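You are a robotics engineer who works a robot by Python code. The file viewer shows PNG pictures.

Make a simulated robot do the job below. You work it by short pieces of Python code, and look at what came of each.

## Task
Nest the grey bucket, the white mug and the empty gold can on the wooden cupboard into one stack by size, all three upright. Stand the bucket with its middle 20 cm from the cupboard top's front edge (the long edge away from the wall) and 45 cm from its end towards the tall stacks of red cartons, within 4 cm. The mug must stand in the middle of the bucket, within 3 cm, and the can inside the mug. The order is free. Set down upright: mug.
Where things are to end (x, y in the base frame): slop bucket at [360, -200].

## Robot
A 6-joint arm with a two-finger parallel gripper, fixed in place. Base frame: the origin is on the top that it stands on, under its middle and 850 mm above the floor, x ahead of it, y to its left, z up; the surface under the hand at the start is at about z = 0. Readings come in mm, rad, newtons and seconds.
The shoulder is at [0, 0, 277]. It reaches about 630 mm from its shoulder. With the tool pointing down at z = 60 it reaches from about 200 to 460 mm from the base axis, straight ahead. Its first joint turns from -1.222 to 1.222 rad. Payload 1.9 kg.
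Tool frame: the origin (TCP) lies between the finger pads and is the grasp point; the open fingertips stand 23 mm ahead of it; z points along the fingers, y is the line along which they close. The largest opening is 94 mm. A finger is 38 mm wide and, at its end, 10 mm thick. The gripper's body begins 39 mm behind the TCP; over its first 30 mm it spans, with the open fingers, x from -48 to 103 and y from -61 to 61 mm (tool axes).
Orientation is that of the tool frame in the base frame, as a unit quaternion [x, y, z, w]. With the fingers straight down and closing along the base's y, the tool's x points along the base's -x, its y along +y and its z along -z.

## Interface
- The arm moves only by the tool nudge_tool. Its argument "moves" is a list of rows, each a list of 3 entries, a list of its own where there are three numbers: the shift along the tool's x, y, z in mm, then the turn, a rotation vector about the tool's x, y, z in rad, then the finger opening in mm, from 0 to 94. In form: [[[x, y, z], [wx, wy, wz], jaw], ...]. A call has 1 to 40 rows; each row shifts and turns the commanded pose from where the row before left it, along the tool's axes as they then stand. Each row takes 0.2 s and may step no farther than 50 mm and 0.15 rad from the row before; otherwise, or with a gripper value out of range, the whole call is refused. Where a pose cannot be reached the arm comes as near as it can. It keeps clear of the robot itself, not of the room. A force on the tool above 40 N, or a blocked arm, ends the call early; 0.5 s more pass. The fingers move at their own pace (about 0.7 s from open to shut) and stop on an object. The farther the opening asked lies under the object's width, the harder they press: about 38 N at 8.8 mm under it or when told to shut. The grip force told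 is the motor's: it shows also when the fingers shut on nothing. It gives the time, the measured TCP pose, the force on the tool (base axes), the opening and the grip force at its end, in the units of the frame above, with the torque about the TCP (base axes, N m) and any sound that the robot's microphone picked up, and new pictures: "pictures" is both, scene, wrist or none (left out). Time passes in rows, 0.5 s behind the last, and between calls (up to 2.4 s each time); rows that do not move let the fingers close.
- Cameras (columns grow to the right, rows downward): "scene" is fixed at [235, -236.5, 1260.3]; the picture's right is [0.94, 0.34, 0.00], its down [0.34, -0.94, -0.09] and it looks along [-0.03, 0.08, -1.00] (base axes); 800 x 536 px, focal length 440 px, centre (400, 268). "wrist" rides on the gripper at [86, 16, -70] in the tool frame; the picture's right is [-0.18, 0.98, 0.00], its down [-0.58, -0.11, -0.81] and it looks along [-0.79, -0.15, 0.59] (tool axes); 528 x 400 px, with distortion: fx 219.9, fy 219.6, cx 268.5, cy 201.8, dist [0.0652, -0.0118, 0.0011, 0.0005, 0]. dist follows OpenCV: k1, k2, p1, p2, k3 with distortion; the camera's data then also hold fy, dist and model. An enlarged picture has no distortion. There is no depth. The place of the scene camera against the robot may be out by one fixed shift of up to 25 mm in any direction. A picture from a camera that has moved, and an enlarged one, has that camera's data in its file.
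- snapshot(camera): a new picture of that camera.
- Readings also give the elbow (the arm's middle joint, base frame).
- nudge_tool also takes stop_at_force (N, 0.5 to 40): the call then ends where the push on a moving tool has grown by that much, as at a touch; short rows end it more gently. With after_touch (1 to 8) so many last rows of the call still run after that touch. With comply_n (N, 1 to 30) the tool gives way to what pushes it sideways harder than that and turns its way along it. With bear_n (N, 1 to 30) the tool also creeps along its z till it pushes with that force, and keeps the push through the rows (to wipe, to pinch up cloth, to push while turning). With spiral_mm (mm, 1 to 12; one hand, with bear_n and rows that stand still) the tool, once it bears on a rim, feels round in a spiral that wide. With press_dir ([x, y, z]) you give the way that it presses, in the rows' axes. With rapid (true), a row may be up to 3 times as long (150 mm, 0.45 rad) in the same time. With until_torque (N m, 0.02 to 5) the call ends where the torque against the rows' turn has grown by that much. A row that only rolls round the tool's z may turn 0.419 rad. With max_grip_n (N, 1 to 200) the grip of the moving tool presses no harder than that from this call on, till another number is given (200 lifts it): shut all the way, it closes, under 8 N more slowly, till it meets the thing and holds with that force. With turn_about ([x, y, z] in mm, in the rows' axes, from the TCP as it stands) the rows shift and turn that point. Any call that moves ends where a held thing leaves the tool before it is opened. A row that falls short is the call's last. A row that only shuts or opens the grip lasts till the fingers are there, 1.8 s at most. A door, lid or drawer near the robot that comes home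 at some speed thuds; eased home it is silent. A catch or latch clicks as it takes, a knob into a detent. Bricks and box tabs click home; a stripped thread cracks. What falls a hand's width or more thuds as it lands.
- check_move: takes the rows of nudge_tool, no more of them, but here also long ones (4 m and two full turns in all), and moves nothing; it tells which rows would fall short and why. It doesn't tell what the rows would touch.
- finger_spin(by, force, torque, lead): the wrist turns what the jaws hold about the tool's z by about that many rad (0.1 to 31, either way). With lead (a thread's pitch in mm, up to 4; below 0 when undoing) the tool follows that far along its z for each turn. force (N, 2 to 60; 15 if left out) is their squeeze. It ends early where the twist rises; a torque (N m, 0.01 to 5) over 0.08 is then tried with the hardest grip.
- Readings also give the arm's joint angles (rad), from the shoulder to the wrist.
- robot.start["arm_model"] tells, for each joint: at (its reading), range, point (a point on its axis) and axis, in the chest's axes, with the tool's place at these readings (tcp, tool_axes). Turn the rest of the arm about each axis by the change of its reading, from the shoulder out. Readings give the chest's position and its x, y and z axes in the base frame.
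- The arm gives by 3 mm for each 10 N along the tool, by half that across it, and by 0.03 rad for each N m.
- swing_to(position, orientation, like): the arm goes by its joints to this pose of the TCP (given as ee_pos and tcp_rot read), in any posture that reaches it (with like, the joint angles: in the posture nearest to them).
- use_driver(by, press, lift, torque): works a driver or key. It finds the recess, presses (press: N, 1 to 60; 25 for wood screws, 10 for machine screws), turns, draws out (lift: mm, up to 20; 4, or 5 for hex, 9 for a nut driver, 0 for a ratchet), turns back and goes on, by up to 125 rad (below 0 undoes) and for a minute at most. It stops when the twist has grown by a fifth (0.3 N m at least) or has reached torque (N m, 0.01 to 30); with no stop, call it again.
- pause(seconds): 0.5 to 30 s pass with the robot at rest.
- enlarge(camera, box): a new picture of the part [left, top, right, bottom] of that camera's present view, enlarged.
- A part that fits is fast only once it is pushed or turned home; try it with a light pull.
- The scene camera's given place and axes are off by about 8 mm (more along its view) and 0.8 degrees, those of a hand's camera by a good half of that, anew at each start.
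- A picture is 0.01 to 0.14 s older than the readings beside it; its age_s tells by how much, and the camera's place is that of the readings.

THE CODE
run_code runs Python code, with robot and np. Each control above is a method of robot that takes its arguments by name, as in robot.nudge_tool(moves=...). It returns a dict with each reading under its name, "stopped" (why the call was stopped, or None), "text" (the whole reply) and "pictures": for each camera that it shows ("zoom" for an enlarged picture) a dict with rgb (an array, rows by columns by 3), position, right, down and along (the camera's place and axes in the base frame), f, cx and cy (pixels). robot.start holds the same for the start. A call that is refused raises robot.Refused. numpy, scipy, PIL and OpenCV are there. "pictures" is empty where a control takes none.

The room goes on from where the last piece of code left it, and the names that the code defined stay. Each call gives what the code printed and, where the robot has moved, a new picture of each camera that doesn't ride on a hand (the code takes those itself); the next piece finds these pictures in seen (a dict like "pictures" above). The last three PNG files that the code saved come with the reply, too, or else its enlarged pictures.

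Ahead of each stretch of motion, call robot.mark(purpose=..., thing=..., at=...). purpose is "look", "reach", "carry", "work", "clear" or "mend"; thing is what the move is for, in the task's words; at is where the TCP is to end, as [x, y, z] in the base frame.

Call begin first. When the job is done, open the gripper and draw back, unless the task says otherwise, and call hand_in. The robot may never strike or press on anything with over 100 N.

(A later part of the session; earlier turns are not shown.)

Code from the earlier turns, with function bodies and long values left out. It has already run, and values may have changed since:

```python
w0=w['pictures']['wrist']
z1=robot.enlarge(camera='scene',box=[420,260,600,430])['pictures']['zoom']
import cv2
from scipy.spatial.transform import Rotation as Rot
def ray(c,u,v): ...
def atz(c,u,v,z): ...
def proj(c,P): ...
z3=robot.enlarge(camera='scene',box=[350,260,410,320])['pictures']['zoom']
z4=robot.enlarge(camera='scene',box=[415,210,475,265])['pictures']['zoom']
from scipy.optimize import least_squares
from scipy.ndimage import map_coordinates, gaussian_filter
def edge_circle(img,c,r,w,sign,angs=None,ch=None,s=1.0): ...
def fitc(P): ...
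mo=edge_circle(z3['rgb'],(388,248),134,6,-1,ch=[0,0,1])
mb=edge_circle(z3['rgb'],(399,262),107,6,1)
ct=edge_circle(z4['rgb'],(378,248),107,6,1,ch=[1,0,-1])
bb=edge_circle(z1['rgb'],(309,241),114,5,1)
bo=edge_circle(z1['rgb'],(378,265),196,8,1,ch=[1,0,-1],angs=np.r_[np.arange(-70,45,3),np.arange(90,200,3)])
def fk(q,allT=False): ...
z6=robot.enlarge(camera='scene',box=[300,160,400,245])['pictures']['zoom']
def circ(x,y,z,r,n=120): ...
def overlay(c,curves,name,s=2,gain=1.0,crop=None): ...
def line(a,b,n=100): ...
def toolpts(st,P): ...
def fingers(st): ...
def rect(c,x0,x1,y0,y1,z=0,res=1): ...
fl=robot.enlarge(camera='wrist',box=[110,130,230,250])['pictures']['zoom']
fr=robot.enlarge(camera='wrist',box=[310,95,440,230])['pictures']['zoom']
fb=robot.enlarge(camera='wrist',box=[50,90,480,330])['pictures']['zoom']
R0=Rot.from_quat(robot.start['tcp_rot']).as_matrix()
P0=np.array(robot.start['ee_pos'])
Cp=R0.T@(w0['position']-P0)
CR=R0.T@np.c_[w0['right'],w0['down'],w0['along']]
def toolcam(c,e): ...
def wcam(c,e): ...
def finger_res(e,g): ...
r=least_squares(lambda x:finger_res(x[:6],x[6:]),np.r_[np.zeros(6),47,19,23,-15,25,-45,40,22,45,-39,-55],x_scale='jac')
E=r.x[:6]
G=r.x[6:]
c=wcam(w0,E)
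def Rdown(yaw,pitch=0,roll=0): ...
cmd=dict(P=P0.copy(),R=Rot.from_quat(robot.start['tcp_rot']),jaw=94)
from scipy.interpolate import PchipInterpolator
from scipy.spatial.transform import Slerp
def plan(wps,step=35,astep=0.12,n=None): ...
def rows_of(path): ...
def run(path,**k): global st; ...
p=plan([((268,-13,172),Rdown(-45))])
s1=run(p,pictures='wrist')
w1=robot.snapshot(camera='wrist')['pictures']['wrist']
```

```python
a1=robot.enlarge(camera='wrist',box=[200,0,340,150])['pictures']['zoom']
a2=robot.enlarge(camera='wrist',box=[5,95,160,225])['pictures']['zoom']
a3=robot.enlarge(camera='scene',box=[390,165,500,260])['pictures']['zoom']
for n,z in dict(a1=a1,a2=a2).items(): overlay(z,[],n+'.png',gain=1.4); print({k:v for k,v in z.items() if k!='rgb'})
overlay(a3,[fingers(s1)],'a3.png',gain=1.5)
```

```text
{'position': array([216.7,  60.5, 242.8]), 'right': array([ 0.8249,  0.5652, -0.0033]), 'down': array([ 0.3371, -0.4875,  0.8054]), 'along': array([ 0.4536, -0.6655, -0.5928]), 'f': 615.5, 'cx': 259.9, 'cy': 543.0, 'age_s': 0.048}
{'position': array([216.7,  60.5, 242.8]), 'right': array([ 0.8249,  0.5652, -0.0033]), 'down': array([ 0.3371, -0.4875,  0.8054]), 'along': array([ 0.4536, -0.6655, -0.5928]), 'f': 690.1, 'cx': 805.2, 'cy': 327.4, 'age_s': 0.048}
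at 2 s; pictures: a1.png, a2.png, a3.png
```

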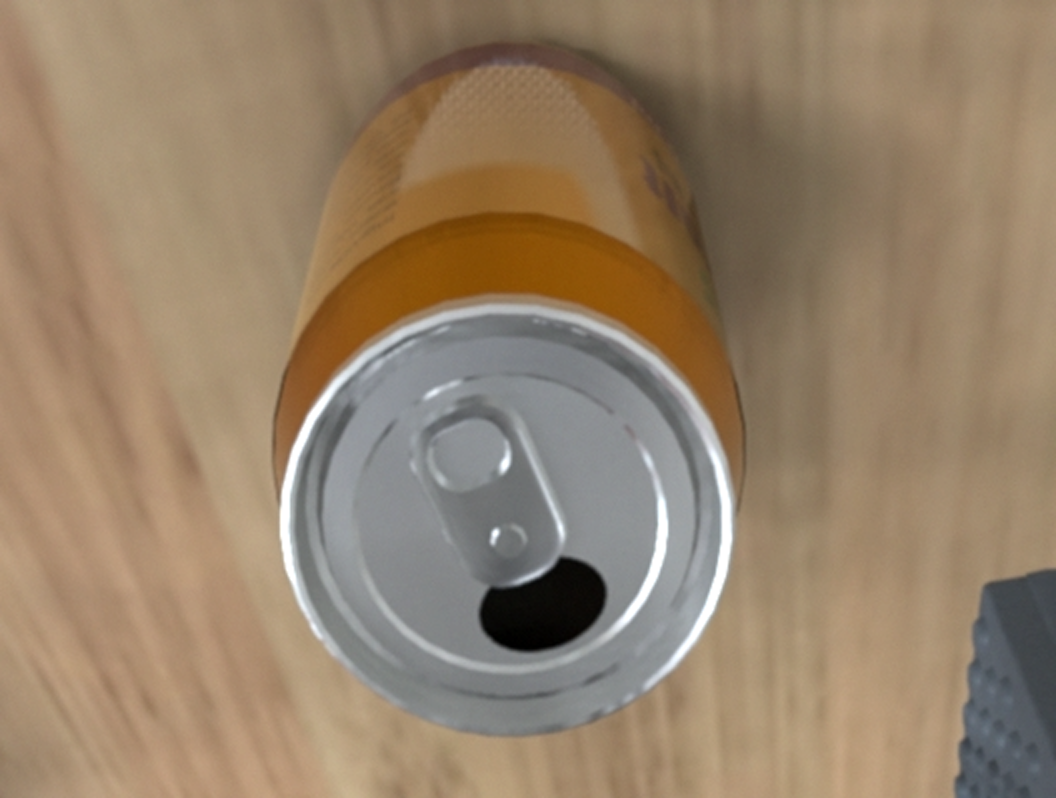

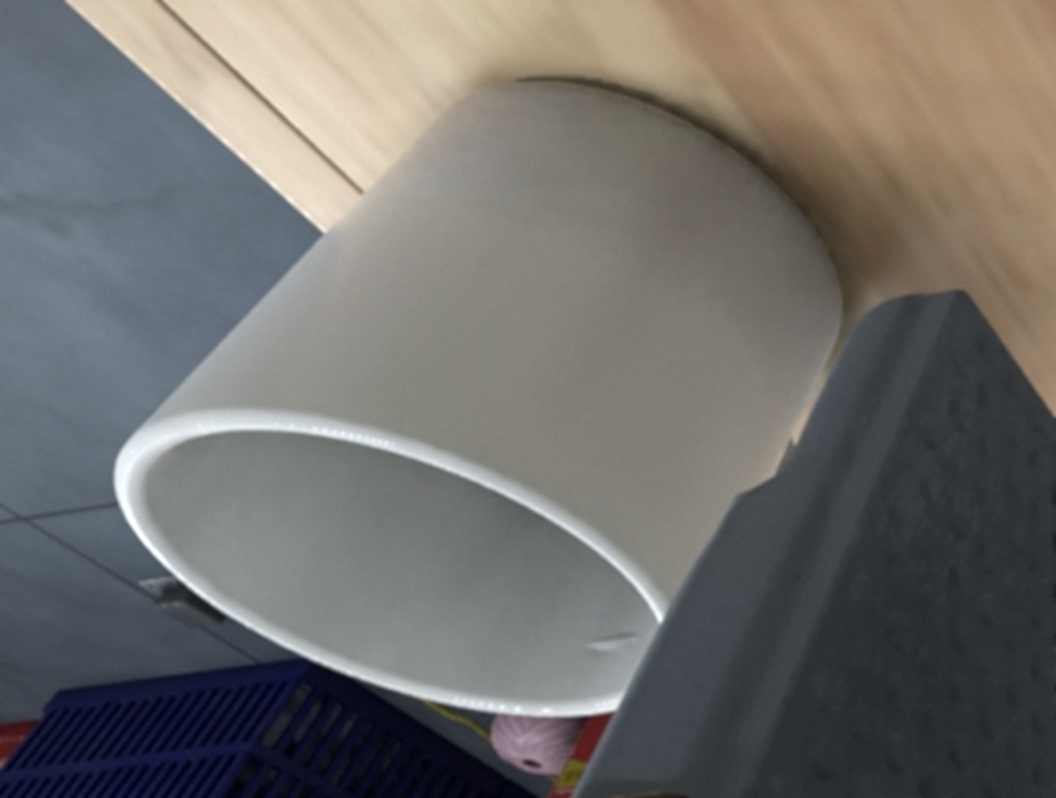

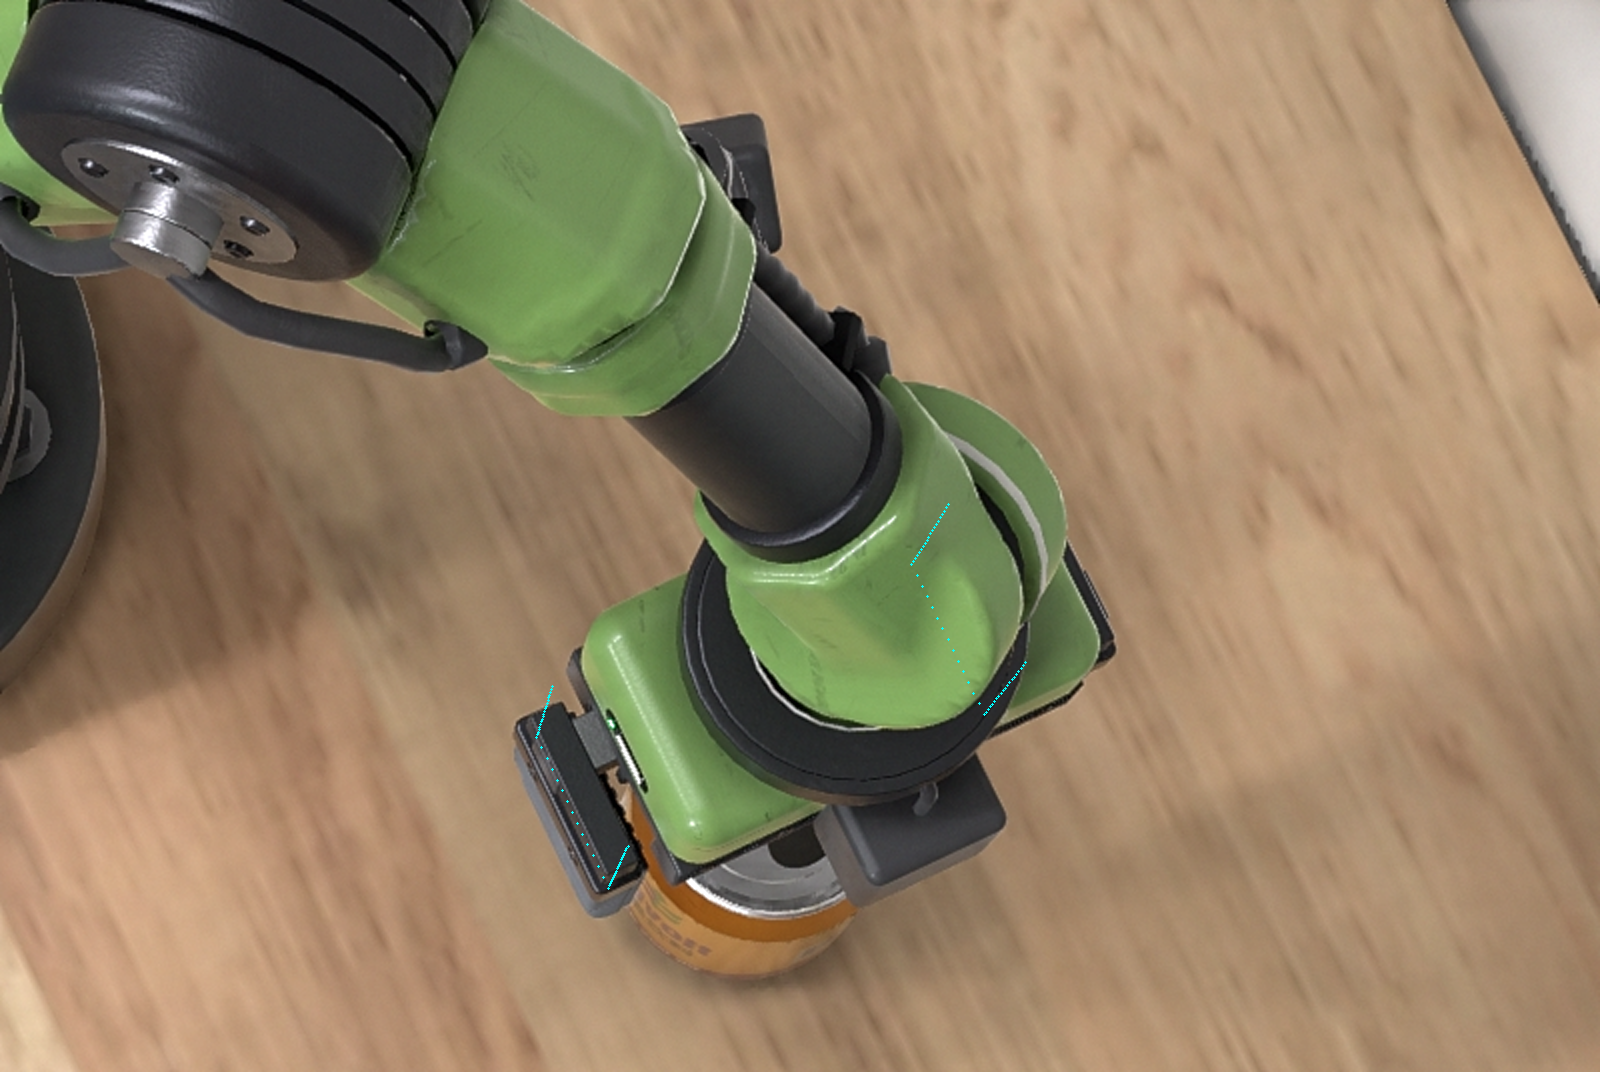

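```python
def scam(c,e):
    R=Rot.from_rotvec(e[3:6]);d=dict(c);d.update(position=np.array(c['position'])+e[:3],right=R.apply(c['right']),down=R.apply(c['down']),along=R.apply(c['along']));return d
def rays(c,uv):
    uv=np.array(uv,float).reshape(-1,2)
    if 'dist' in c:
        K=np.array([[c['f'],0,c['cx']],[0,c['fy'],c['cy']],[0,0,1]]);p=cv2.undistortPoints(uv[:,None],K,np.array(c['dist']))[:,0]
    else: p=(uv-[c['cx'],c['cy']])/c['f']
    d=np.array(c['along'])+p[:,:1]*np.array(c['right'])+p[:,1:]*np.array(c['down']);return np.array(c['position']),d
def atzs(c,uv,z):
    o,d=rays(c,uv);return o+d*((z-o[2])/d[:,2])[:,None]
def cres(c,uv,x,y,z,r):
    uv=np.array(uv,float)
    f=lambda q:np.hypot(*(atzs(c,q,z)[:,:2]-[x,y]).T)-r
    f0=f(uv);g=np.hypot(f(uv+[1,0])-f0,f(uv+[0,1])-f0);return f0/g
h2=lambda L:np.array(L,float)/2-.25
def tex(ca,cb,ca_raw,cb_raw,pts,hw=30,sr=22):
    out=[]
    for x,y in pts:
        def prep(c,h):
            g=rect(c,x-h,x+h+1,y-h-1,y+h).astype(np.float32);g=np.log(g+5)
            return (gaussian_filter(g,(1.3,1.3,0))-gaussian_filter(g,(7,7,0))).astype(np.float32)
        A=prep(ca,hw+10)[10:-10,10:-10];B=prep(cb,hw+sr+10)[10:-10,10:-10]
        raw=rect(ca,x-hw,x+hw,y-hw,y+hw).astype(int)
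        if ((raw[...,0]-raw[...,2])<22).mean()>0.003 or ((raw[...,0]-raw[...,2])>85).any(): continue
        m=cv2.matchTemplate(B,A,cv2.TM_CCOEFF_NORMED);_,v,_,l=cv2.minMaxLoc(m)
        if v>0.72 and 0<l[0]<2*sr and 0<l[1]<2*sr:
            d=(l[0]-sr,-(l[1]-sr));out.append((proj(ca,[x,y,0])[0],proj(cb,[x+d[0],y+d[1],0])[0]));print((x,y),d,round(v,2),end='; ')
    print();return np.array(out)
pts=[(x,y) for x in range(100,640,35) for y in range(-420,260,35)]
zA=robot.enlarge(camera='scene',box=[350,130,560,400])['pictures']['zoom']
T1=tex(wcam(w1,E),zA,w1,zA,[p for p in pts if np.hypot(p[0]-217,p[1]-60)<330])
T0=tex(wcam(w0,E),zA,w0,zA,pts)
can_top=h2([(279,525),(293,460),(340,383),(420,315),(510,296),(600,318),(680,385),(725,460),(737,530),(722,605),(670,677),(600,720),(510,737),(420,718),(345,668),(295,595)])
can_sh=h2([(275,420),(290,362),(330,297),(400,238),(510,211),(600,230),(680,283),(725,345),(746,430)])
can_bot=h2([(360,130),(400,85),(450,54),(510,42),(570,50),(625,88),(665,135)])
mug_top=h2([(114,480),(128,440),(200,410),(300,411),(400,437),(500,477),(600,540),(135,532),(200,600),(300,657),(400,695),(500,714),(580,717)])
mug_bot=h2([(490,88),(550,79),(620,91),(700,126),(770,177),(820,235),(842,295)])
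b_rim_w0=h2([(35,350),(45,318),(80,293),(150,278),(220,279),(50,390),(100,432),(160,463),(420,358),(455,392),(472,430),(468,455)])
b_bot_w0=h2([(295,142),(330,136),(380,147),(425,178),(452,215)])
b_bot_w1=h2([(485,402),(520,378),(585,367),(640,376),(675,397)])
plate=np.array([(211,270),(218,320),(245,378),(290,422),(350,449),(410,455),(470,447),(530,416),(580,362),(606,300),(611,255),(603,198),(575,142)])
V=dict(e=E,s=np.zeros(6),g=G,can=[268,-13,93,29,33,82,6],mug=[157,-203,95,40,39],b=[473,-228,263,139,104],pl=[48,90],tz=[0])
def pack(V): return np.concatenate([np.array(v,float) for v in V.values()])
def unpack(x):
    o={};i=0
    for k,v in V.items(): o[k]=x[i:i+len(v)];i+=len(v)
    return o
extra=[]
def RES(v):
    e,s=v['e'],v['s'];c=v['can'];m=v['mug'];b=v['b'];tz=v['tz'][0]
    r=dict(f=finger_res(e,v['g']),sp=np.r_[s[:3]/14,s[3:]/.012,tz/1.0,(c[6]-tz-6)/3,(v['pl'][0]-45)/8],
     ct=cres(wcam(a1,e),can_top,c[0],c[1],c[2],c[3])/1.5,cs=cres(wcam(a1,e),can_sh,c[0],c[1],c[5],c[4])/1.5,cb=cres(wcam(a1,e),can_bot,c[0],c[1],c[6],c[4])/1.5,
     cts=cres(scam(z4,s),ct[::8],c[0],c[1],c[2],c[3])/1.5,cw0=cres(wcam(w0,e),[(257,9),(246,4),(268,4.5)],c[0],c[1],c[2],c[3]),
     mt=cres(wcam(a2,e),mug_top,*m[:4])/2,mb=cres(wcam(a2,e),mug_bot,m[0],m[1],tz+2,m[4])/2,mts=cres(scam(z3,s),mo[::8],*m[:4])/1.5,
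     br=cres(wcam(w0,e),b_rim_w0,*b[:4])/1.5,brs=cres(scam(z1,s),bo[::6],*b[:4])/1.5,bb0=cres(wcam(w0,e),b_bot_w0,b[0],b[1],tz+1,b[4]),bb1=cres(wcam(w1,e),b_bot_w1,b[0],b[1],tz+1,b[4]),bbs=cres(scam(z1,s),bb[::8],b[0],b[1],tz+5,b[4]-2)/2,
     pl=cres(scam(z6,s),plate,0,0,*v['pl'])/2)
    for n,T,w in (('t1',T1,w1),('t0',T0,w0)):
        if len(T): r[n]=(atzs(wcam(w,e),T[:,0],tz)-atzs(scam(zA,s),T[:,1],tz))[:,:2].ravel()/3
    for i,f in enumerate(extra): r['x%d'%i]=f(v)
    return r
def solve():
    global V,E,S
    r=least_squares(lambda x:np.concatenate(list(RES(unpack(x)).values())),pack(V),x_scale='jac',loss='soft_l1',f_scale=1.5)
    sd=unpack(np.sqrt(np.diag(np.linalg.pinv(r.jac.T@r.jac))));V=unpack(r.x);E=V['e'];S=V['s']
    np.set_printoptions(suppress=True,linewidth=160)
    for k in V: print(k,V[k].round(3 if k in 'es' else 1),'+-',sd[k].round(3 if k in 'es' else 1))
    print({k:round(float(np.sqrt((a**2).mean())),2) for k,a in RES(V).items()})
solve()
```

```text
(170, -105) (5, -4) 0.91; (205, -105) (5, -3) 0.95; (240, -140) (5, -3) 0.93; (275, -175) (5, -3) 0.74; (275, -140) (5, -3) 0.92; (310, -175) (6, -3) 0.93; (310, -140) (5, -2) 0.95; (345, -140) (4, -1) 0.85; (450, 70) (3, -1) 0.96; (485, 70) (4, -1) 0.94; (520, 35) (4, -1) 0.81; 
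(310, -385) (5, -7) 0.93; (310, -350) (6, -6) 0.94; (310, -315) (6, -5) 0.94; (345, -420) (-3, 2) 0.87; (345, -385) (7, -6) 0.92; (345, -350) (6, -5) 0.94; (345, -140) (3, -2) 0.9; (345, -105) (4, -3) 0.95; (380, -35) (4, -2) 0.78; (380, 0) (3, -1) 0.74; (380, 35) (4, -3) 0.83; (380, 70) (4, -3) 0.8; (415, -35) (4, -2) 0.88; (415, 0) (4, -2) 0.89; (415, 35) (4, -2) 0.85; (415, 70) (3, -2) 0.9; (415, 105) (3, -2) 0.92; (415, 140) (2, -1) 0.91; (450, -35) (3, -1) 0.77; (450, 0) (4, -2) 0.88; (450, 35) (3, -1) 0.85; (450, 70) (3, -1) 0.92; (450, 105) (3, -2) 0.89; (485, 0) (4, -1) 0.78; (485, 35) (3, -1) 0.84; (485, 70) (3, -1) 0.88; (520, 0) (4, -1) 0.82; (520, 35) (4, -1) 0.82; (555, 0) (4, -1) 0.82; 
e [-4.837  2.949 -2.736 -0.008  0.007  0.   ] +- [0.731 0.383 0.867 0.001 0.002 0.003]
s [-6.944 -4.976 -2.175  0.006 -0.001 -0.003] +- [3.812 3.788 3.348 0.003 0.003 0.003]
g [ 47.4  18.   22.4 -28.8  25.9 -48.6  38.6  21.3  45.8 -40.2 -58.6] +- [0.4 0.3 0.7 0.8 0.7 0.8 0.5 0.3 0.6 0.9 0.9]
can [271.2 -13.6  91.2  29.8  32.9  73.8   4.9] +- [0.3 0.5 0.9 0.1 0.2 1.2 1.6]
mug [ 157.9 -204.4   94.2   40.    37.5] +- [0.8 0.7 0.9 0.2 0.5]
b [ 472.5 -231.3  258.1  140.7  104.8] +- [0.8 1.4 1.3 0.6 0.6]
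pl [48.5 89.6] +- [4.2 0.4]
tz [-0.9] +- [1.]
{'f': 0.6, 'sp': 0.44, 'ct': 1.08, 'cs': 0.37, 'cb': 0.63, 'cts': 0.25, 'cw0': 1.1, 'mt': 0.77, 'mb': 0.28, 'mts': 0.9, 'br': 0.65, 'brs': 1.26, 'bb0': 0.48, 'bb1': 0.63, 'bbs': 0.75, 'pl': 0.7, 't1': 0.22, 't0': 0.56}
at 2 s; pictures: 024_zoom.png
```

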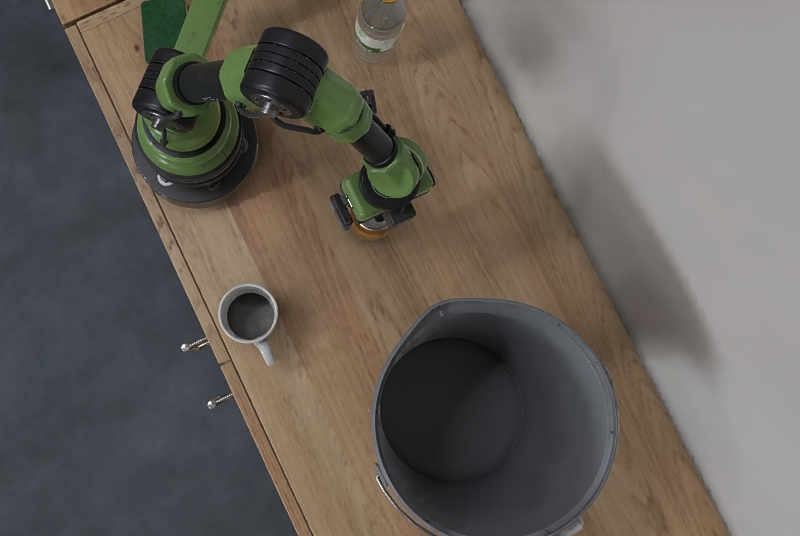

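```python
def sync():
    r=robot.snapshot(camera='wrist')
    s=r if 'ee_pos' in r else st
    cmd.update(P=np.array(s['ee_pos'],float),R=Rot.from_quat(s['tcp_rot']));print('sync',s['ee_pos'],s['tcp_rot'],'ee_pos' in r);return r['pictures']['wrist']
sync()
robot.mark(purpose='reach',thing='empty gold can',at=[271,-13.6,106.5])
s2=run(plan([((271,-13.6,106.5),Rdown(-45),76)],step=25))
if np.linalg.norm(np.array(s2['ee_pos'])-[271,-13.6,106.5])<3 and not s2['stopped']:
    s2=run([(cmd['P'],cmd['R'],0)],max_grip_n=10)
w2=sync()
overlay(wcam(w2,E),[circ(*V['can'][:4],40),fingers(s2)],'o1.png',gain=1.3)
```

```text
sync [266.2, -12.7, 171.9] [0.383, 0.924, -0.001, -0.002] False
stopped: None
time: 3.5
ee_pos: [271.3, -13.8, 107.8]
tcp_rot: [0.381, 0.924, 0.001, 0.002]
wrist_force: [0.7, 0.2, 0.7]
ft_torque: [-0.02, 0.01, 0.01]
opening: 75.7
grasp_force: 0.0
joint angles: [0.052, 0.693, 0.0, 2.122, -0.089, 0.374, 0.632]
elbow: [185.2, -10.9, 461.5]
joints allow a turn about the tool's z of: [2.269, -3.665]
chest position: [-0.1, -0.2, 277.8]
chest axes: [[1.0, 0.0, 0.0], [0.0, 1.0, 0.0], [0.0, 0.0, 1.0]]
stopped: None
time: 5.0
ee_pos: [271.4, -13.8, 107.6]
tcp_rot: [0.381, 0.924, 0.001, 0.002]
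wrist_force: [0.8, 0.0, 1.1]
mean force: [0.04, 0.07, 0.06]
ft_torque: [0.01, -0.04, 0.04]
opening: 57.6
grasp_force: 9.5
joint angles: [0.052, 0.695, 0.0, 2.122, -0.087, 0.372, 0.634]
elbow: [183.3, -11.0, 458.1]
joints allow a turn about the tool's z of: [2.269, -3.665]
chest position: [-0.1, -0.2, 277.8]
chest axes: [[1.0, 0.0, 0.0], [0.0, 1.0, 0.0], [0.0, 0.0, 1.0]]
sync [271.4, -13.8, 107.6] [0.381, 0.924, 0.001, 0.002] False
at 5 s; pictures: scene, o1.png
```

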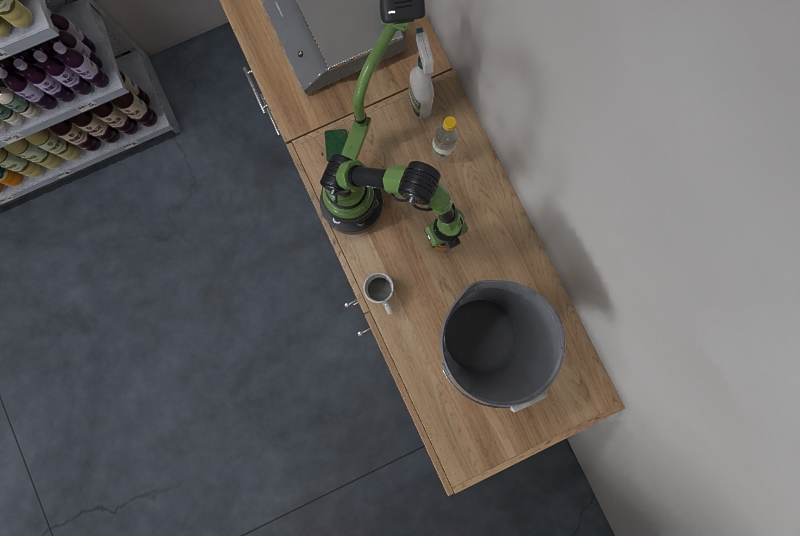

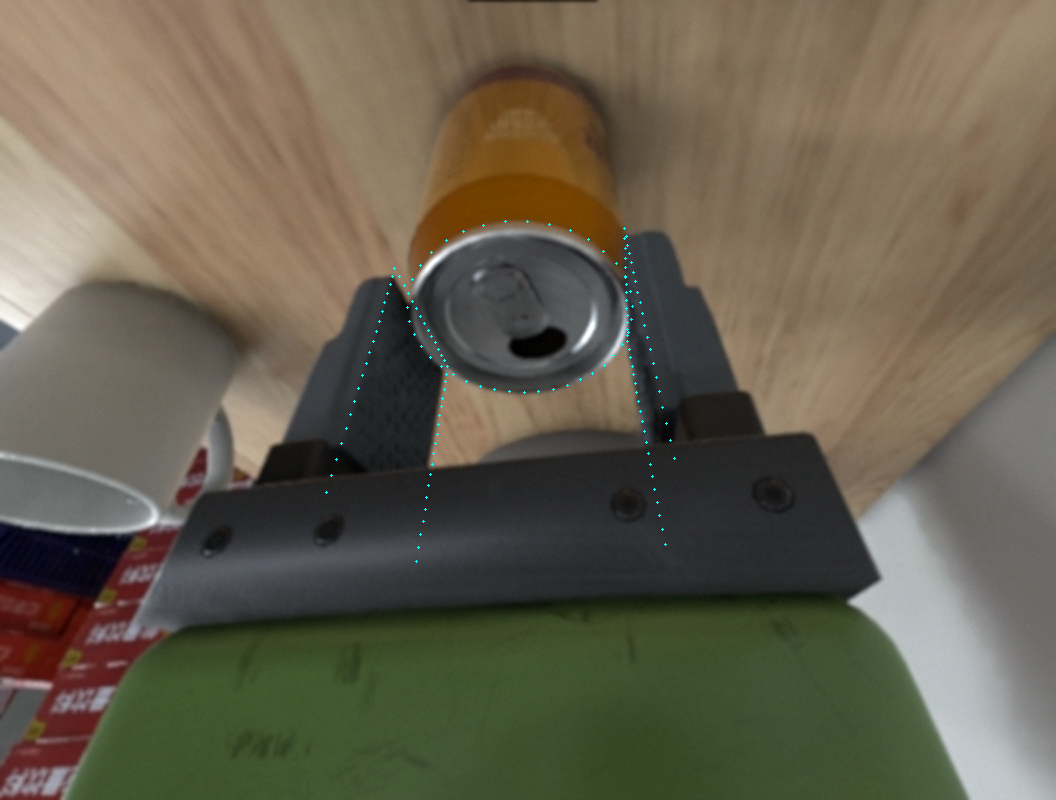

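```python
a4=robot.enlarge(camera='wrist',box=[170,20,350,205])['pictures']['zoom']
robot.mark(purpose='carry',thing='empty gold can',at=[158,-204.4,119])
p=plan([((267,-21,160),Rdown(-45)),((222,-98,220),Rdown(-45)),((158,-204.4,221),Rdown(-45))],step=30)
print(robot.check_move(moves=rows_of(p))['text'])
s3=run(p)
w3=sync()
a5=robot.enlarge(camera='wrist',box=[170,10,350,205])['pictures']['zoom']
overlay(wcam(w3,E),[circ(*V['mug'][:4],60)],'o1.png',gain=1.3)
overlay(a5,[],'o2.png',gain=1.3)
a6=robot.enlarge(camera='scene',box=[340,255,415,325])['pictures']['zoom']
overlay(a6,[],'o3.png',s=1,gain=1.3)
```

```text
every row is in reach
stopped: None
time: 7.8
ee_pos: [158.6, -204.0, 222.1]
tcp_rot: [0.385, 0.923, 0.0, -0.001]
wrist_force: [-0.3, 0.7, 0.2]
ft_torque: [-0.01, 0.0, 0.02]
opening: 57.6
grasp_force: 9.4
joint angles: [0.909, 0.304, 0.0, 2.059, -0.244, 0.909, -0.354]
elbow: [62.7, -76.7, 516.4]
joints allow a turn about the tool's z of: [3.316, -2.618]
chest position: [-0.1, -0.2, 277.8]
chest axes: [[1.0, 0.0, 0.0], [0.0, 1.0, 0.0], [0.0, 0.0, 1.0]]
sync [158.6, -204.0, 222.1] [0.385, 0.923, 0.0, -0.001] False
at 8 s; pictures: scene, o1.png, o2.png, o3.png
```

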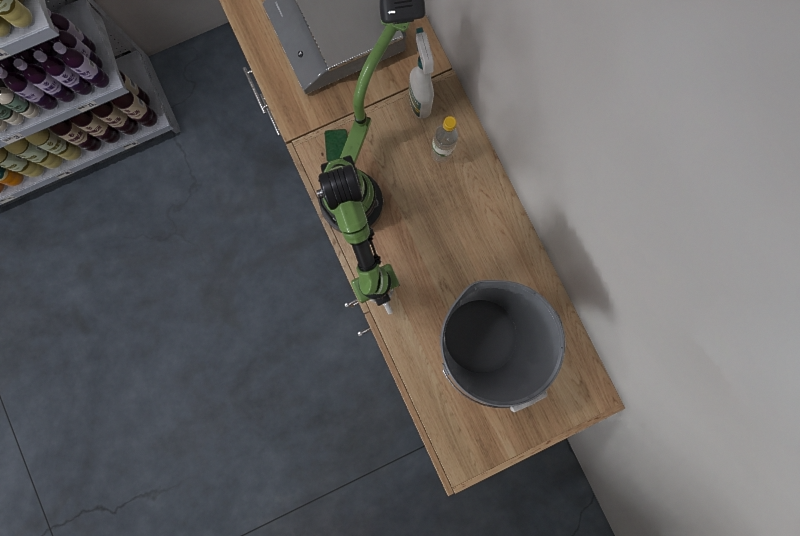

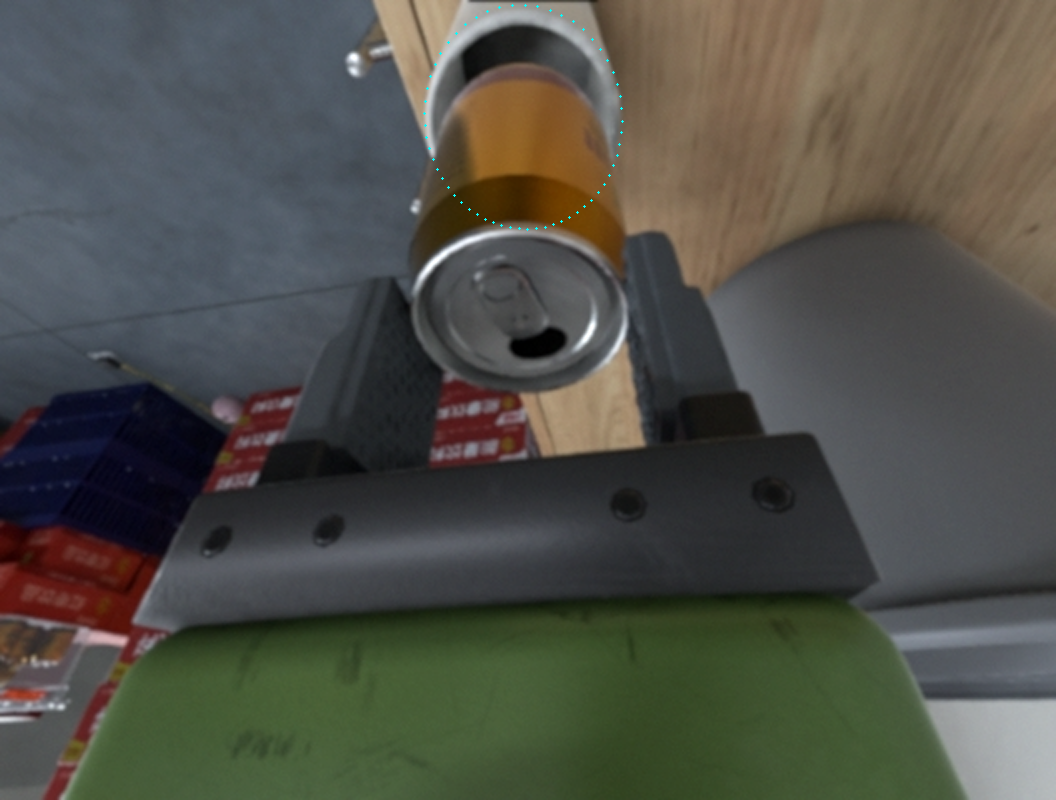

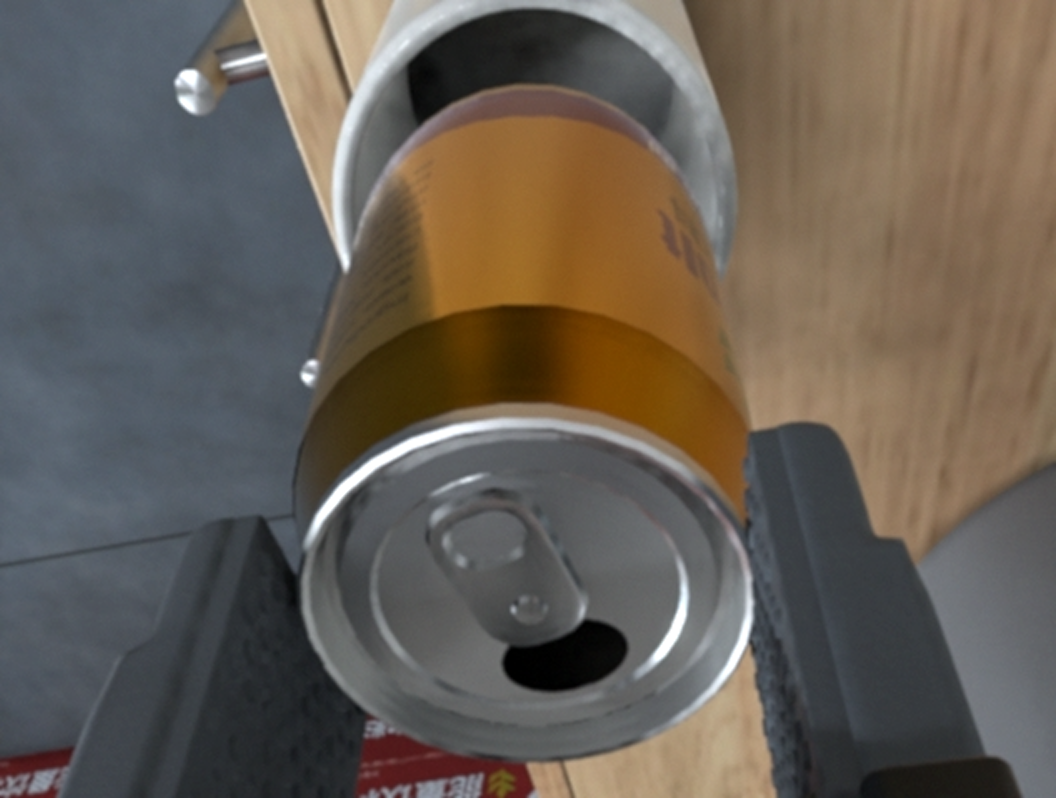

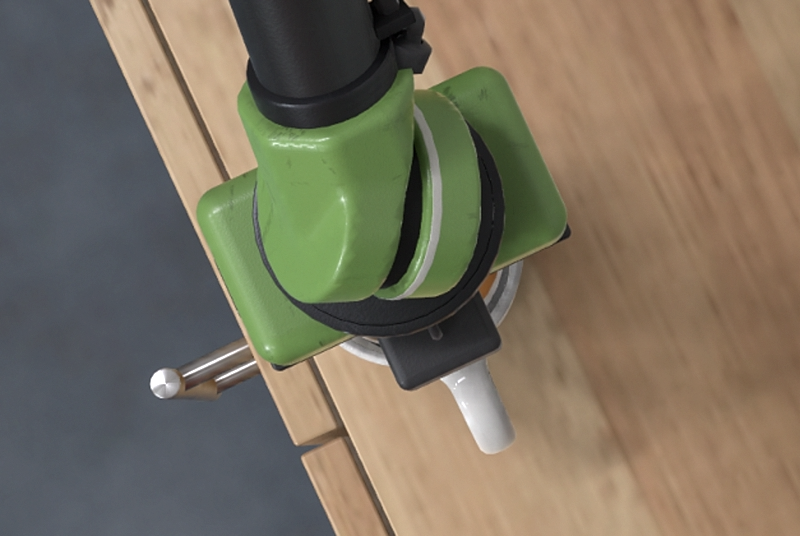

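```python
mug5=h2([(343,268),(333,220),(333,180),(342,120),(365,70),(400,28),(720,275),(735,225),(738,185),(728,130),(703,75),(665,28)])
cb5=h2([(375,185),(395,153),(430,119),(480,91),(530,83),(580,91),(630,119),(665,152),(690,195)])
cs5=h2([(294,500),(300,450),(330,392),(380,347),(450,314),(520,305),(590,316),(660,349),(720,400),(745,445)])
ct5=h2([(300,585),(308,535),(345,478),(420,428),(520,410),(620,428),(700,480),(742,535),(754,595),(735,665),(680,720),(600,753),(520,760),(430,741),(350,695),(312,640)])
m=V['mug'];c=V['can'];cam=wcam(a5,E)
dz=s3['ee_pos'][2]-s2['ee_pos'][2]
for n,uv,z,r in [('mug',mug5,m[2],m[3]),('canbot',cb5,c[6]+dz,c[4]),('cansh',cs5,c[5]+dz,c[4]),('cantop',ct5,c[2]+dz,c[3])]:
    q=least_squares(lambda x:cres(cam,uv,x[0],x[1],z,r),[158,-204]);q2=least_squares(lambda x:cres(cam,uv,x[0],x[1],z,x[2]),[158,-204,r]);print(n,q.x.round(1),q.fun.std().round(2),q2.x.round(1))
mi=edge_circle(z3['rgb'],(388,248),120,6,1)
print('inner',fitc(atzs(scam(z3,S),mi,93)),'floor',fitc(atzs(scam(z3,S),mb,7)))
```

```text
mug [ 158.3 -204.7] 0.93 [ 158.  -204.3   39.6]
canbot [ 158.8 -205.5] 1.43 [ 157.5 -203.5   30.8]
cansh [ 159.5 -205.9] 1.96 [ 158.2 -204.4   31.3]
cantop [ 159.1 -204.5] 1.91 [ 158.4 -203.7   28.5]
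inner (array([ 157.2, -204.3,   36.1]), np.float64(0.31)) floor (array([ 157.1, -204.3,   34. ]), np.float64(0.12))
at 8 s; pictures: none, as the robot has not moved
```

```python
robot.mark(purpose='carry',thing='empty gold can',at=[158.2,-204,119])
s4=run(plan([((158.2,-204,119),Rdown(-45))],step=10),stop_at_force=4)
w4=sync()
a7=robot.enlarge(camera='wrist',box=[150,10,370,215])['pictures']['zoom']
overlay(a7,[],'o2.png',gain=1.3)
```

```text
stopped: None
time: 12.4
ee_pos: [159.2, -204.9, 119.3]
tcp_rot: [0.382, 0.924, -0.001, 0.0]
wrist_force: [-0.7, 0.3, 0.1]
ft_torque: [0.0, 0.02, -0.02]
opening: 57.6
grasp_force: 9.7
joint angles: [0.908, 0.635, 0.0, 2.183, -0.106, 0.375, -0.206]
elbow: [105.9, -137.0, 470.3]
joints allow a turn about the tool's z of: [3.142, -2.793]
chest position: [-0.1, -0.2, 277.8]
chest axes: [[1.0, 0.0, 0.0], [0.0, 1.0, 0.0], [0.0, 0.0, 1.0]]
sync [159.2, -204.9, 119.3] [0.382, 0.924, -0.001, 0.0] False
at 12 s; pictures: scene, o2.png
```

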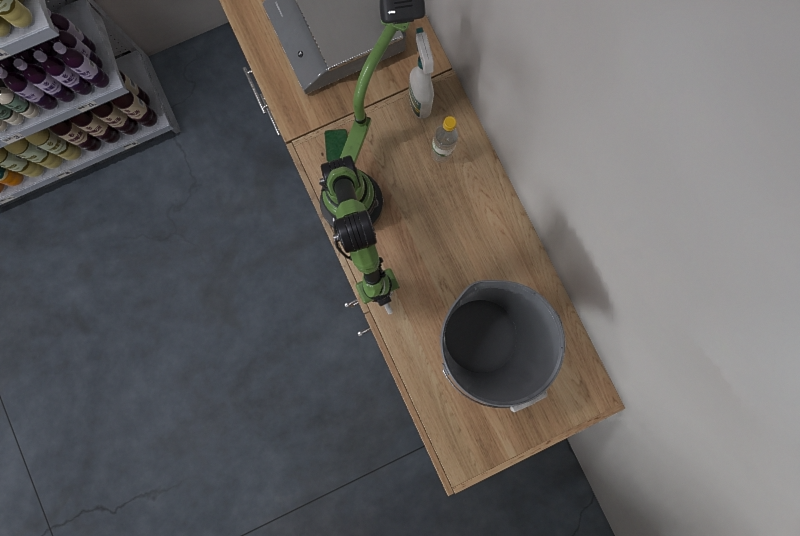

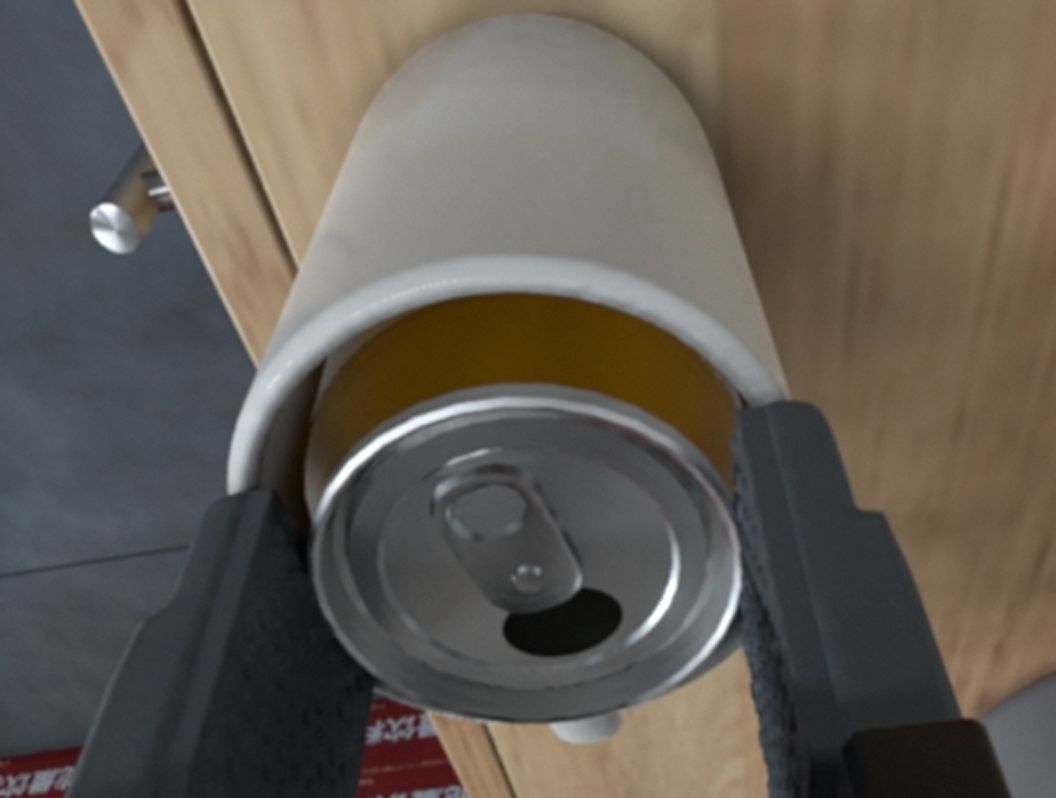

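```python
robot.mark(purpose='clear',thing='empty gold can',at=[160,-205,160])
s5=run([(cmd['P'],cmd['R'],68)])
w5=sync()
robot.mark(purpose='reach',thing='grey bucket',at=[337,-224,246])
p=plan([((161,-205,165),Rdown(-48),66),((235,-213,290),Rdown(-78,0,-3),56),((330,-224,304),Rdown(-93,0,-5),50)],step=36)
ck=robot.check_move(moves=rows_of(p))['text'];print(ck)
if 'every row' in ck: s6=run(p)
w6=sync()
b=V['b']
overlay(wcam(w6,E),[circ(*b[:4],200),circ(b[0],b[1],0,b[4])],'o1.png',gain=1.5)
a8=robot.enlarge(camera='scene',box=[350,250,580,420])['pictures']['zoom']
overlay(a8,[],'o2.png',s=1,gain=1.4)
overlay(w5,[],'o3.png',s=1,gain=1.4)
```

```text
stopped: None
time: 12.8
ee_pos: [159.3, -205.0, 119.2]
tcp_rot: [0.382, 0.924, -0.001, 0.0]
wrist_force: [0.8, -0.3, 0.2]
mean force: [0.48, 0.14, 0.25]
ft_torque: [-0.01, 0.02, 0.01]
opening: 68.3
grasp_force: 0.0
joint angles: [0.908, 0.635, 0.0, 2.183, -0.106, 0.375, -0.206]
elbow: [105.9, -137.0, 470.3]
joints allow a turn about the tool's z of: [3.142, -2.793]
chest position: [-0.1, -0.2, 277.8]
chest axes: [[1.0, 0.0, 0.0], [0.0, 1.0, 0.0], [0.0, 0.0, 1.0]]
sync [159.3, -205.0, 119.2] [0.382, 0.924, -0.001, 0.0] False
every row is in reach
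stopped: None
time: 15.3
ee_pos: [329.1, -223.9, 302.8]
tcp_rot: [0.723, 0.689, 0.029, 0.031]
wrist_force: [0.2, -0.4, 0.7]
ft_torque: [-0.01, 0.03, 0.01]
opening: 50.6
grasp_force: 0.2
joint angles: [0.616, 0.689, 0.0, 0.958, -0.476, 1.709, 0.478]
elbow: [149.2, -105.2, 459.8]
joints allow a turn about the tool's z of: [2.443, -3.491]
chest position: [-0.1, -0.2, 277.8]
chest axes: [[1.0, 0.0, 0.0], [0.0, 1.0, 0.0], [0.0, 0.0, 1.0]]
sync [329.1, -223.9, 302.8] [0.723, 0.689, 0.029, 0.031] False
at 15 s; pictures: scene, o1.png, o2.png, o3.png
```

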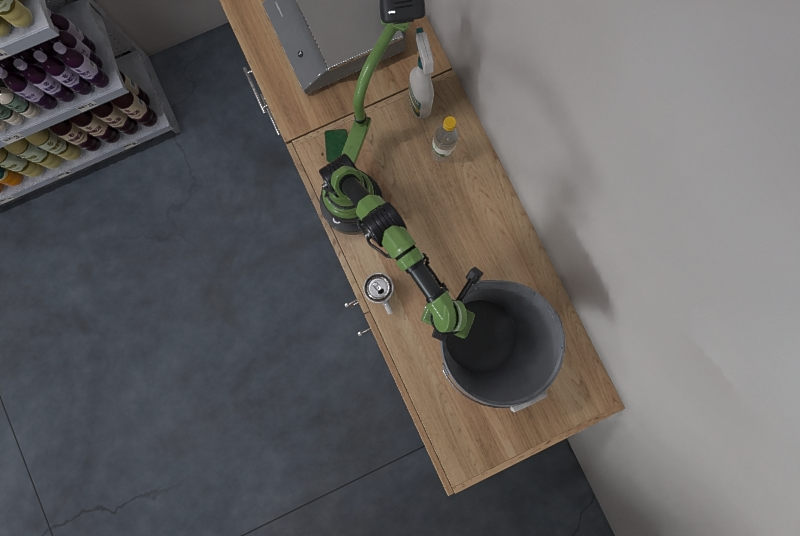

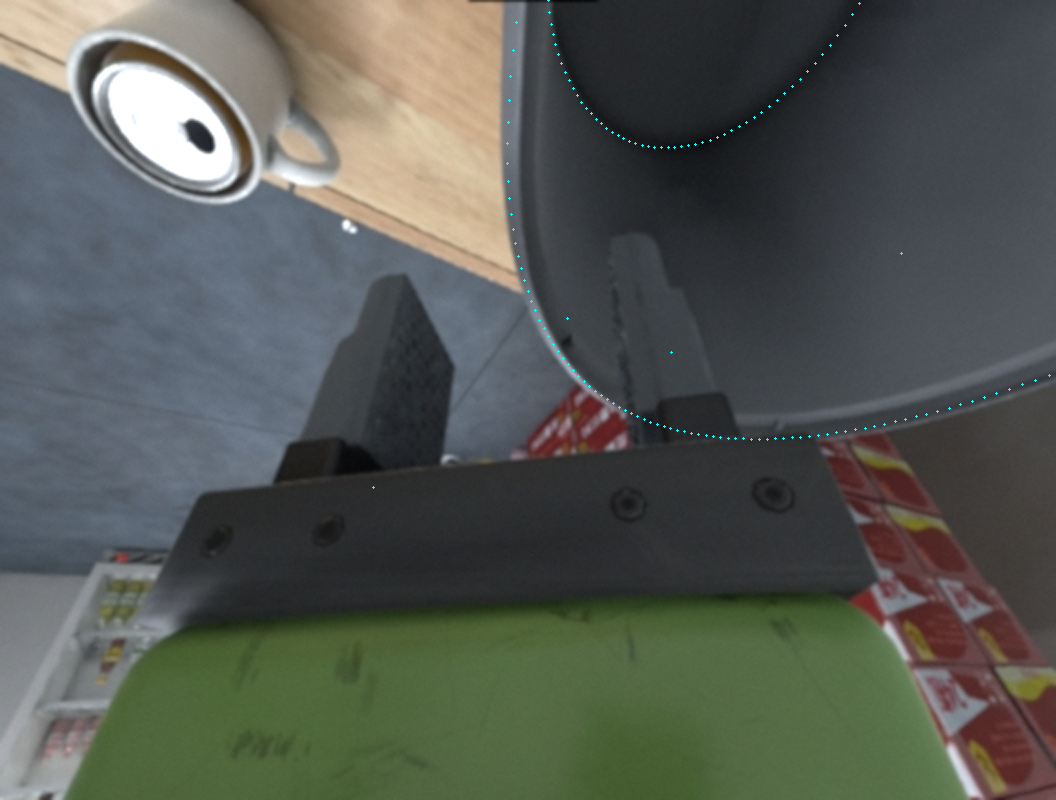

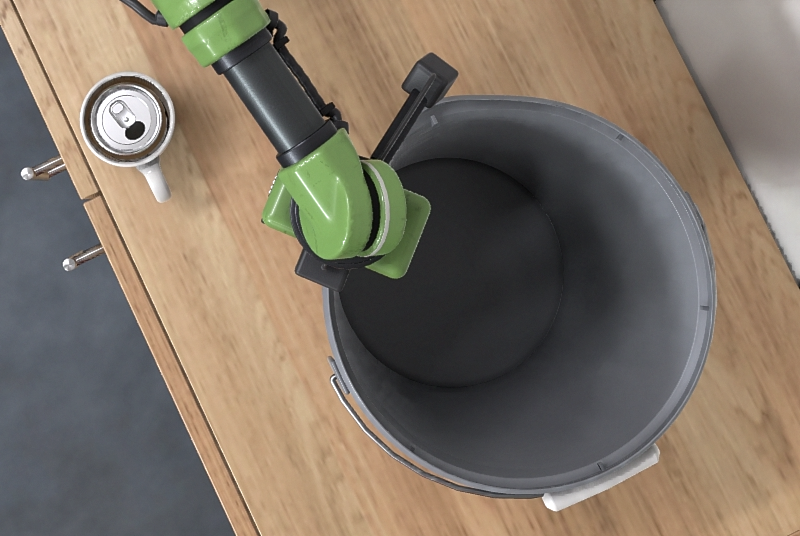

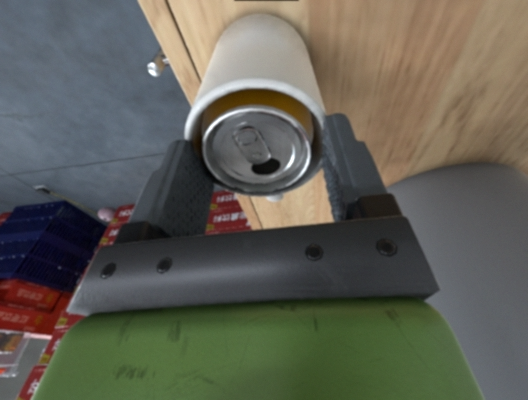

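```python
a9=robot.enlarge(camera='wrist',box=[200,40,420,230])['pictures']['zoom']
overlay(wcam(a9,E),[circ(*b[:4],200),circ(b[0],b[1],245,133,200)],'o1.png',gain=2)
zc=robot.enlarge(camera='scene',box=[400,370,640,510])['pictures']['zoom']
overlay(zc,[],'o2.png',s=1)
overlay(wcam(w3,E),[circ(*b[:4],200),circ(b[0],b[1],238,138,200),circ(b[0],b[1],218,133,200)],'o3.png',s=5,gain=1.5,crop=(400,260,528,380))
print({k:v for k,v in zc.items() if k!='rgb'})
```

```text
{'position': array([ 235. , -236.5, 1260.3]), 'right': array([0.9394, 0.3427, 0.    ]), 'down': array([ 0.3413, -0.9356, -0.0897]), 'along': array([-0.0307,  0.0843, -0.996 ]), 'f': 1466.6, 'cx': 0.0, 'cy': -305.3, 'age_s': 0.093}
at 15 s; pictures: o1.png, o2.png, o3.png
```

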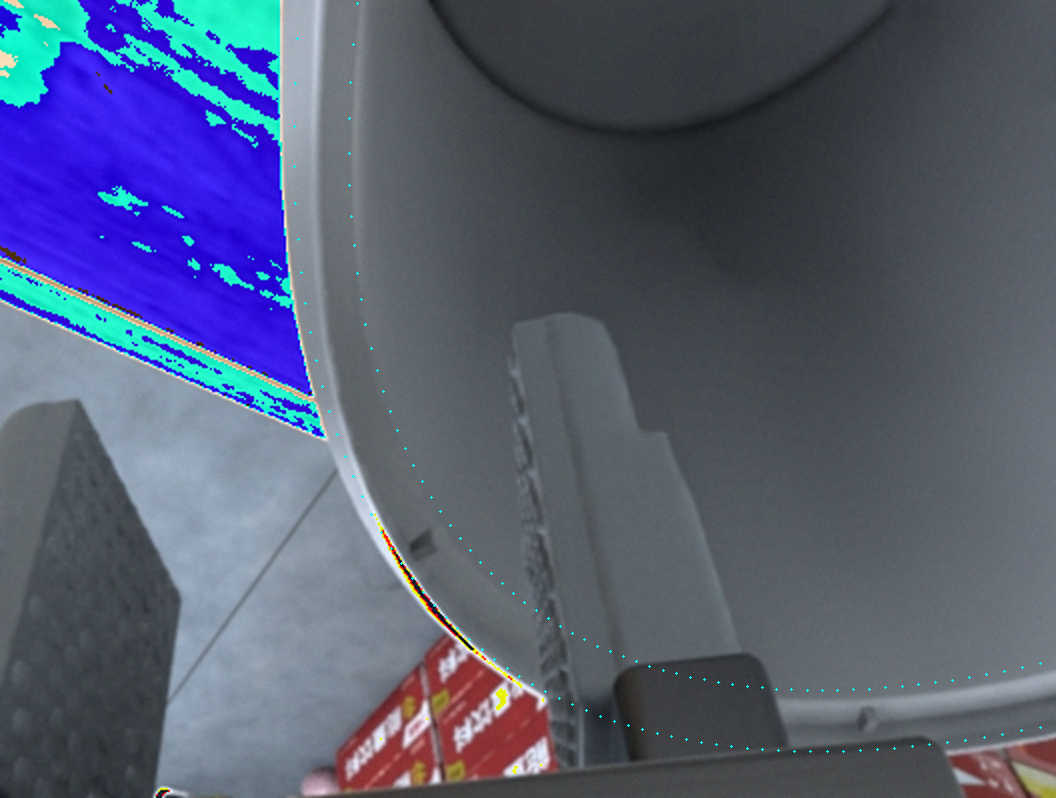

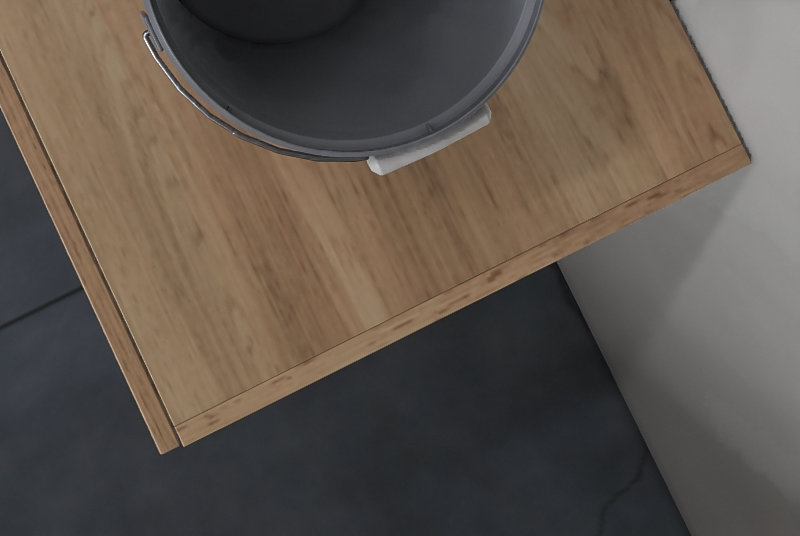

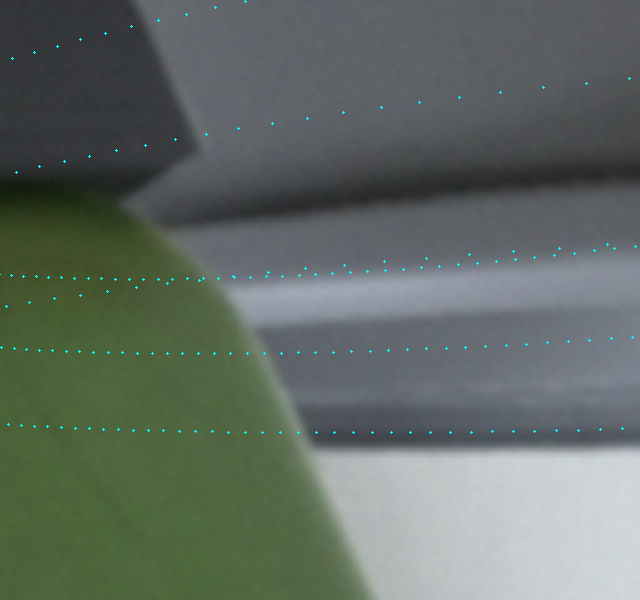

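```python
cz=scam(zc,S)
for n,c0,c1 in [('with doors',(161,455),(0,106)),('top only',(183,446),(0,49))]:
    A=atz(cz,*c0,0)[:2];B=atz(cz,*c1,0)[:2];u=(B-A)/np.linalg.norm(B-A);nn=np.array([u[1],-u[0]]);print(n,A,u,A+450*u+200*nn)
robot.mark(purpose='reach',thing='grey bucket',at=[336.5,-224.2,243])
s7=run(plan([((336.5,-224.2,243),Rdown(-93,0,-10),34)],step=25))
if not s7['stopped'] and np.linalg.norm(s7['wrist_force'])<4:
    s7=run([(cmd['P'],cmd['R'],0)],max_grip_n=40)
w7=sync()
overlay(wcam(w7,E),[circ(*b[:4],200),circ(b[0],b[1],4,103)],'o1.png',gain=1.5)
a8=robot.enlarge(camera='scene',box=[350,250,580,420])['pictures']['zoom']
overlay(scam(a8,S),[circ(*b[:4],60),circ(b[0],b[1],4,103,40)],'o2.png',s=1,gain=1.4)
```

```text
with doors [ 527.96027879 -672.00357593] [-0.70832926  0.70588218] [ 350.38854793 -212.69074093]
top only [ 542.64056993 -659.19750869] [-0.70714287  0.70707069] [ 365.84041706 -199.58712375]
stopped: None
time: 16.7
ee_pos: [335.9, -224.6, 244.3]
tcp_rot: [0.723, 0.685, 0.062, 0.065]
wrist_force: [-1.4, 1.5, -0.2]
ft_torque: [0.01, 0.02, 0.0]
opening: 35.5
grasp_force: 0.0
joint angles: [0.63, 0.686, 0.0, 1.269, -0.222, 1.222, 0.607]
elbow: [145.4, -107.0, 461.1]
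joints allow a turn about the tool's z of: [2.269, -3.491]
chest position: [-0.1, -0.2, 277.8]
chest axes: [[1.0, 0.0, 0.0], [0.0, 1.0, 0.0], [0.0, 0.0, 1.0]]
stopped: None
time: 17.3
ee_pos: [335.9, -224.6, 244.6]
tcp_rot: [0.723, 0.685, 0.062, 0.066]
wrist_force: [-0.9, -0.4, 0.7]
mean force: [0.35, -0.24, 0.51]
ft_torque: [-0.05, -0.11, -0.01]
opening: 8.4
grasp_force: 38.3
joint angles: [0.63, 0.684, 0.0, 1.272, -0.22, 1.216, 0.607]
elbow: [145.4, -107.0, 461.1]
joints allow a turn about the tool's z of: [2.269, -3.491]
chest position: [-0.1, -0.2, 277.8]
chest axes: [[1.0, 0.0, 0.0], [0.0, 1.0, 0.0], [0.0, 0.0, 1.0]]
sync [335.9, -224.6, 244.6] [0.723, 0.685, 0.062, 0.066] False
at 17 s; pictures: scene, o1.png, o2.png
```

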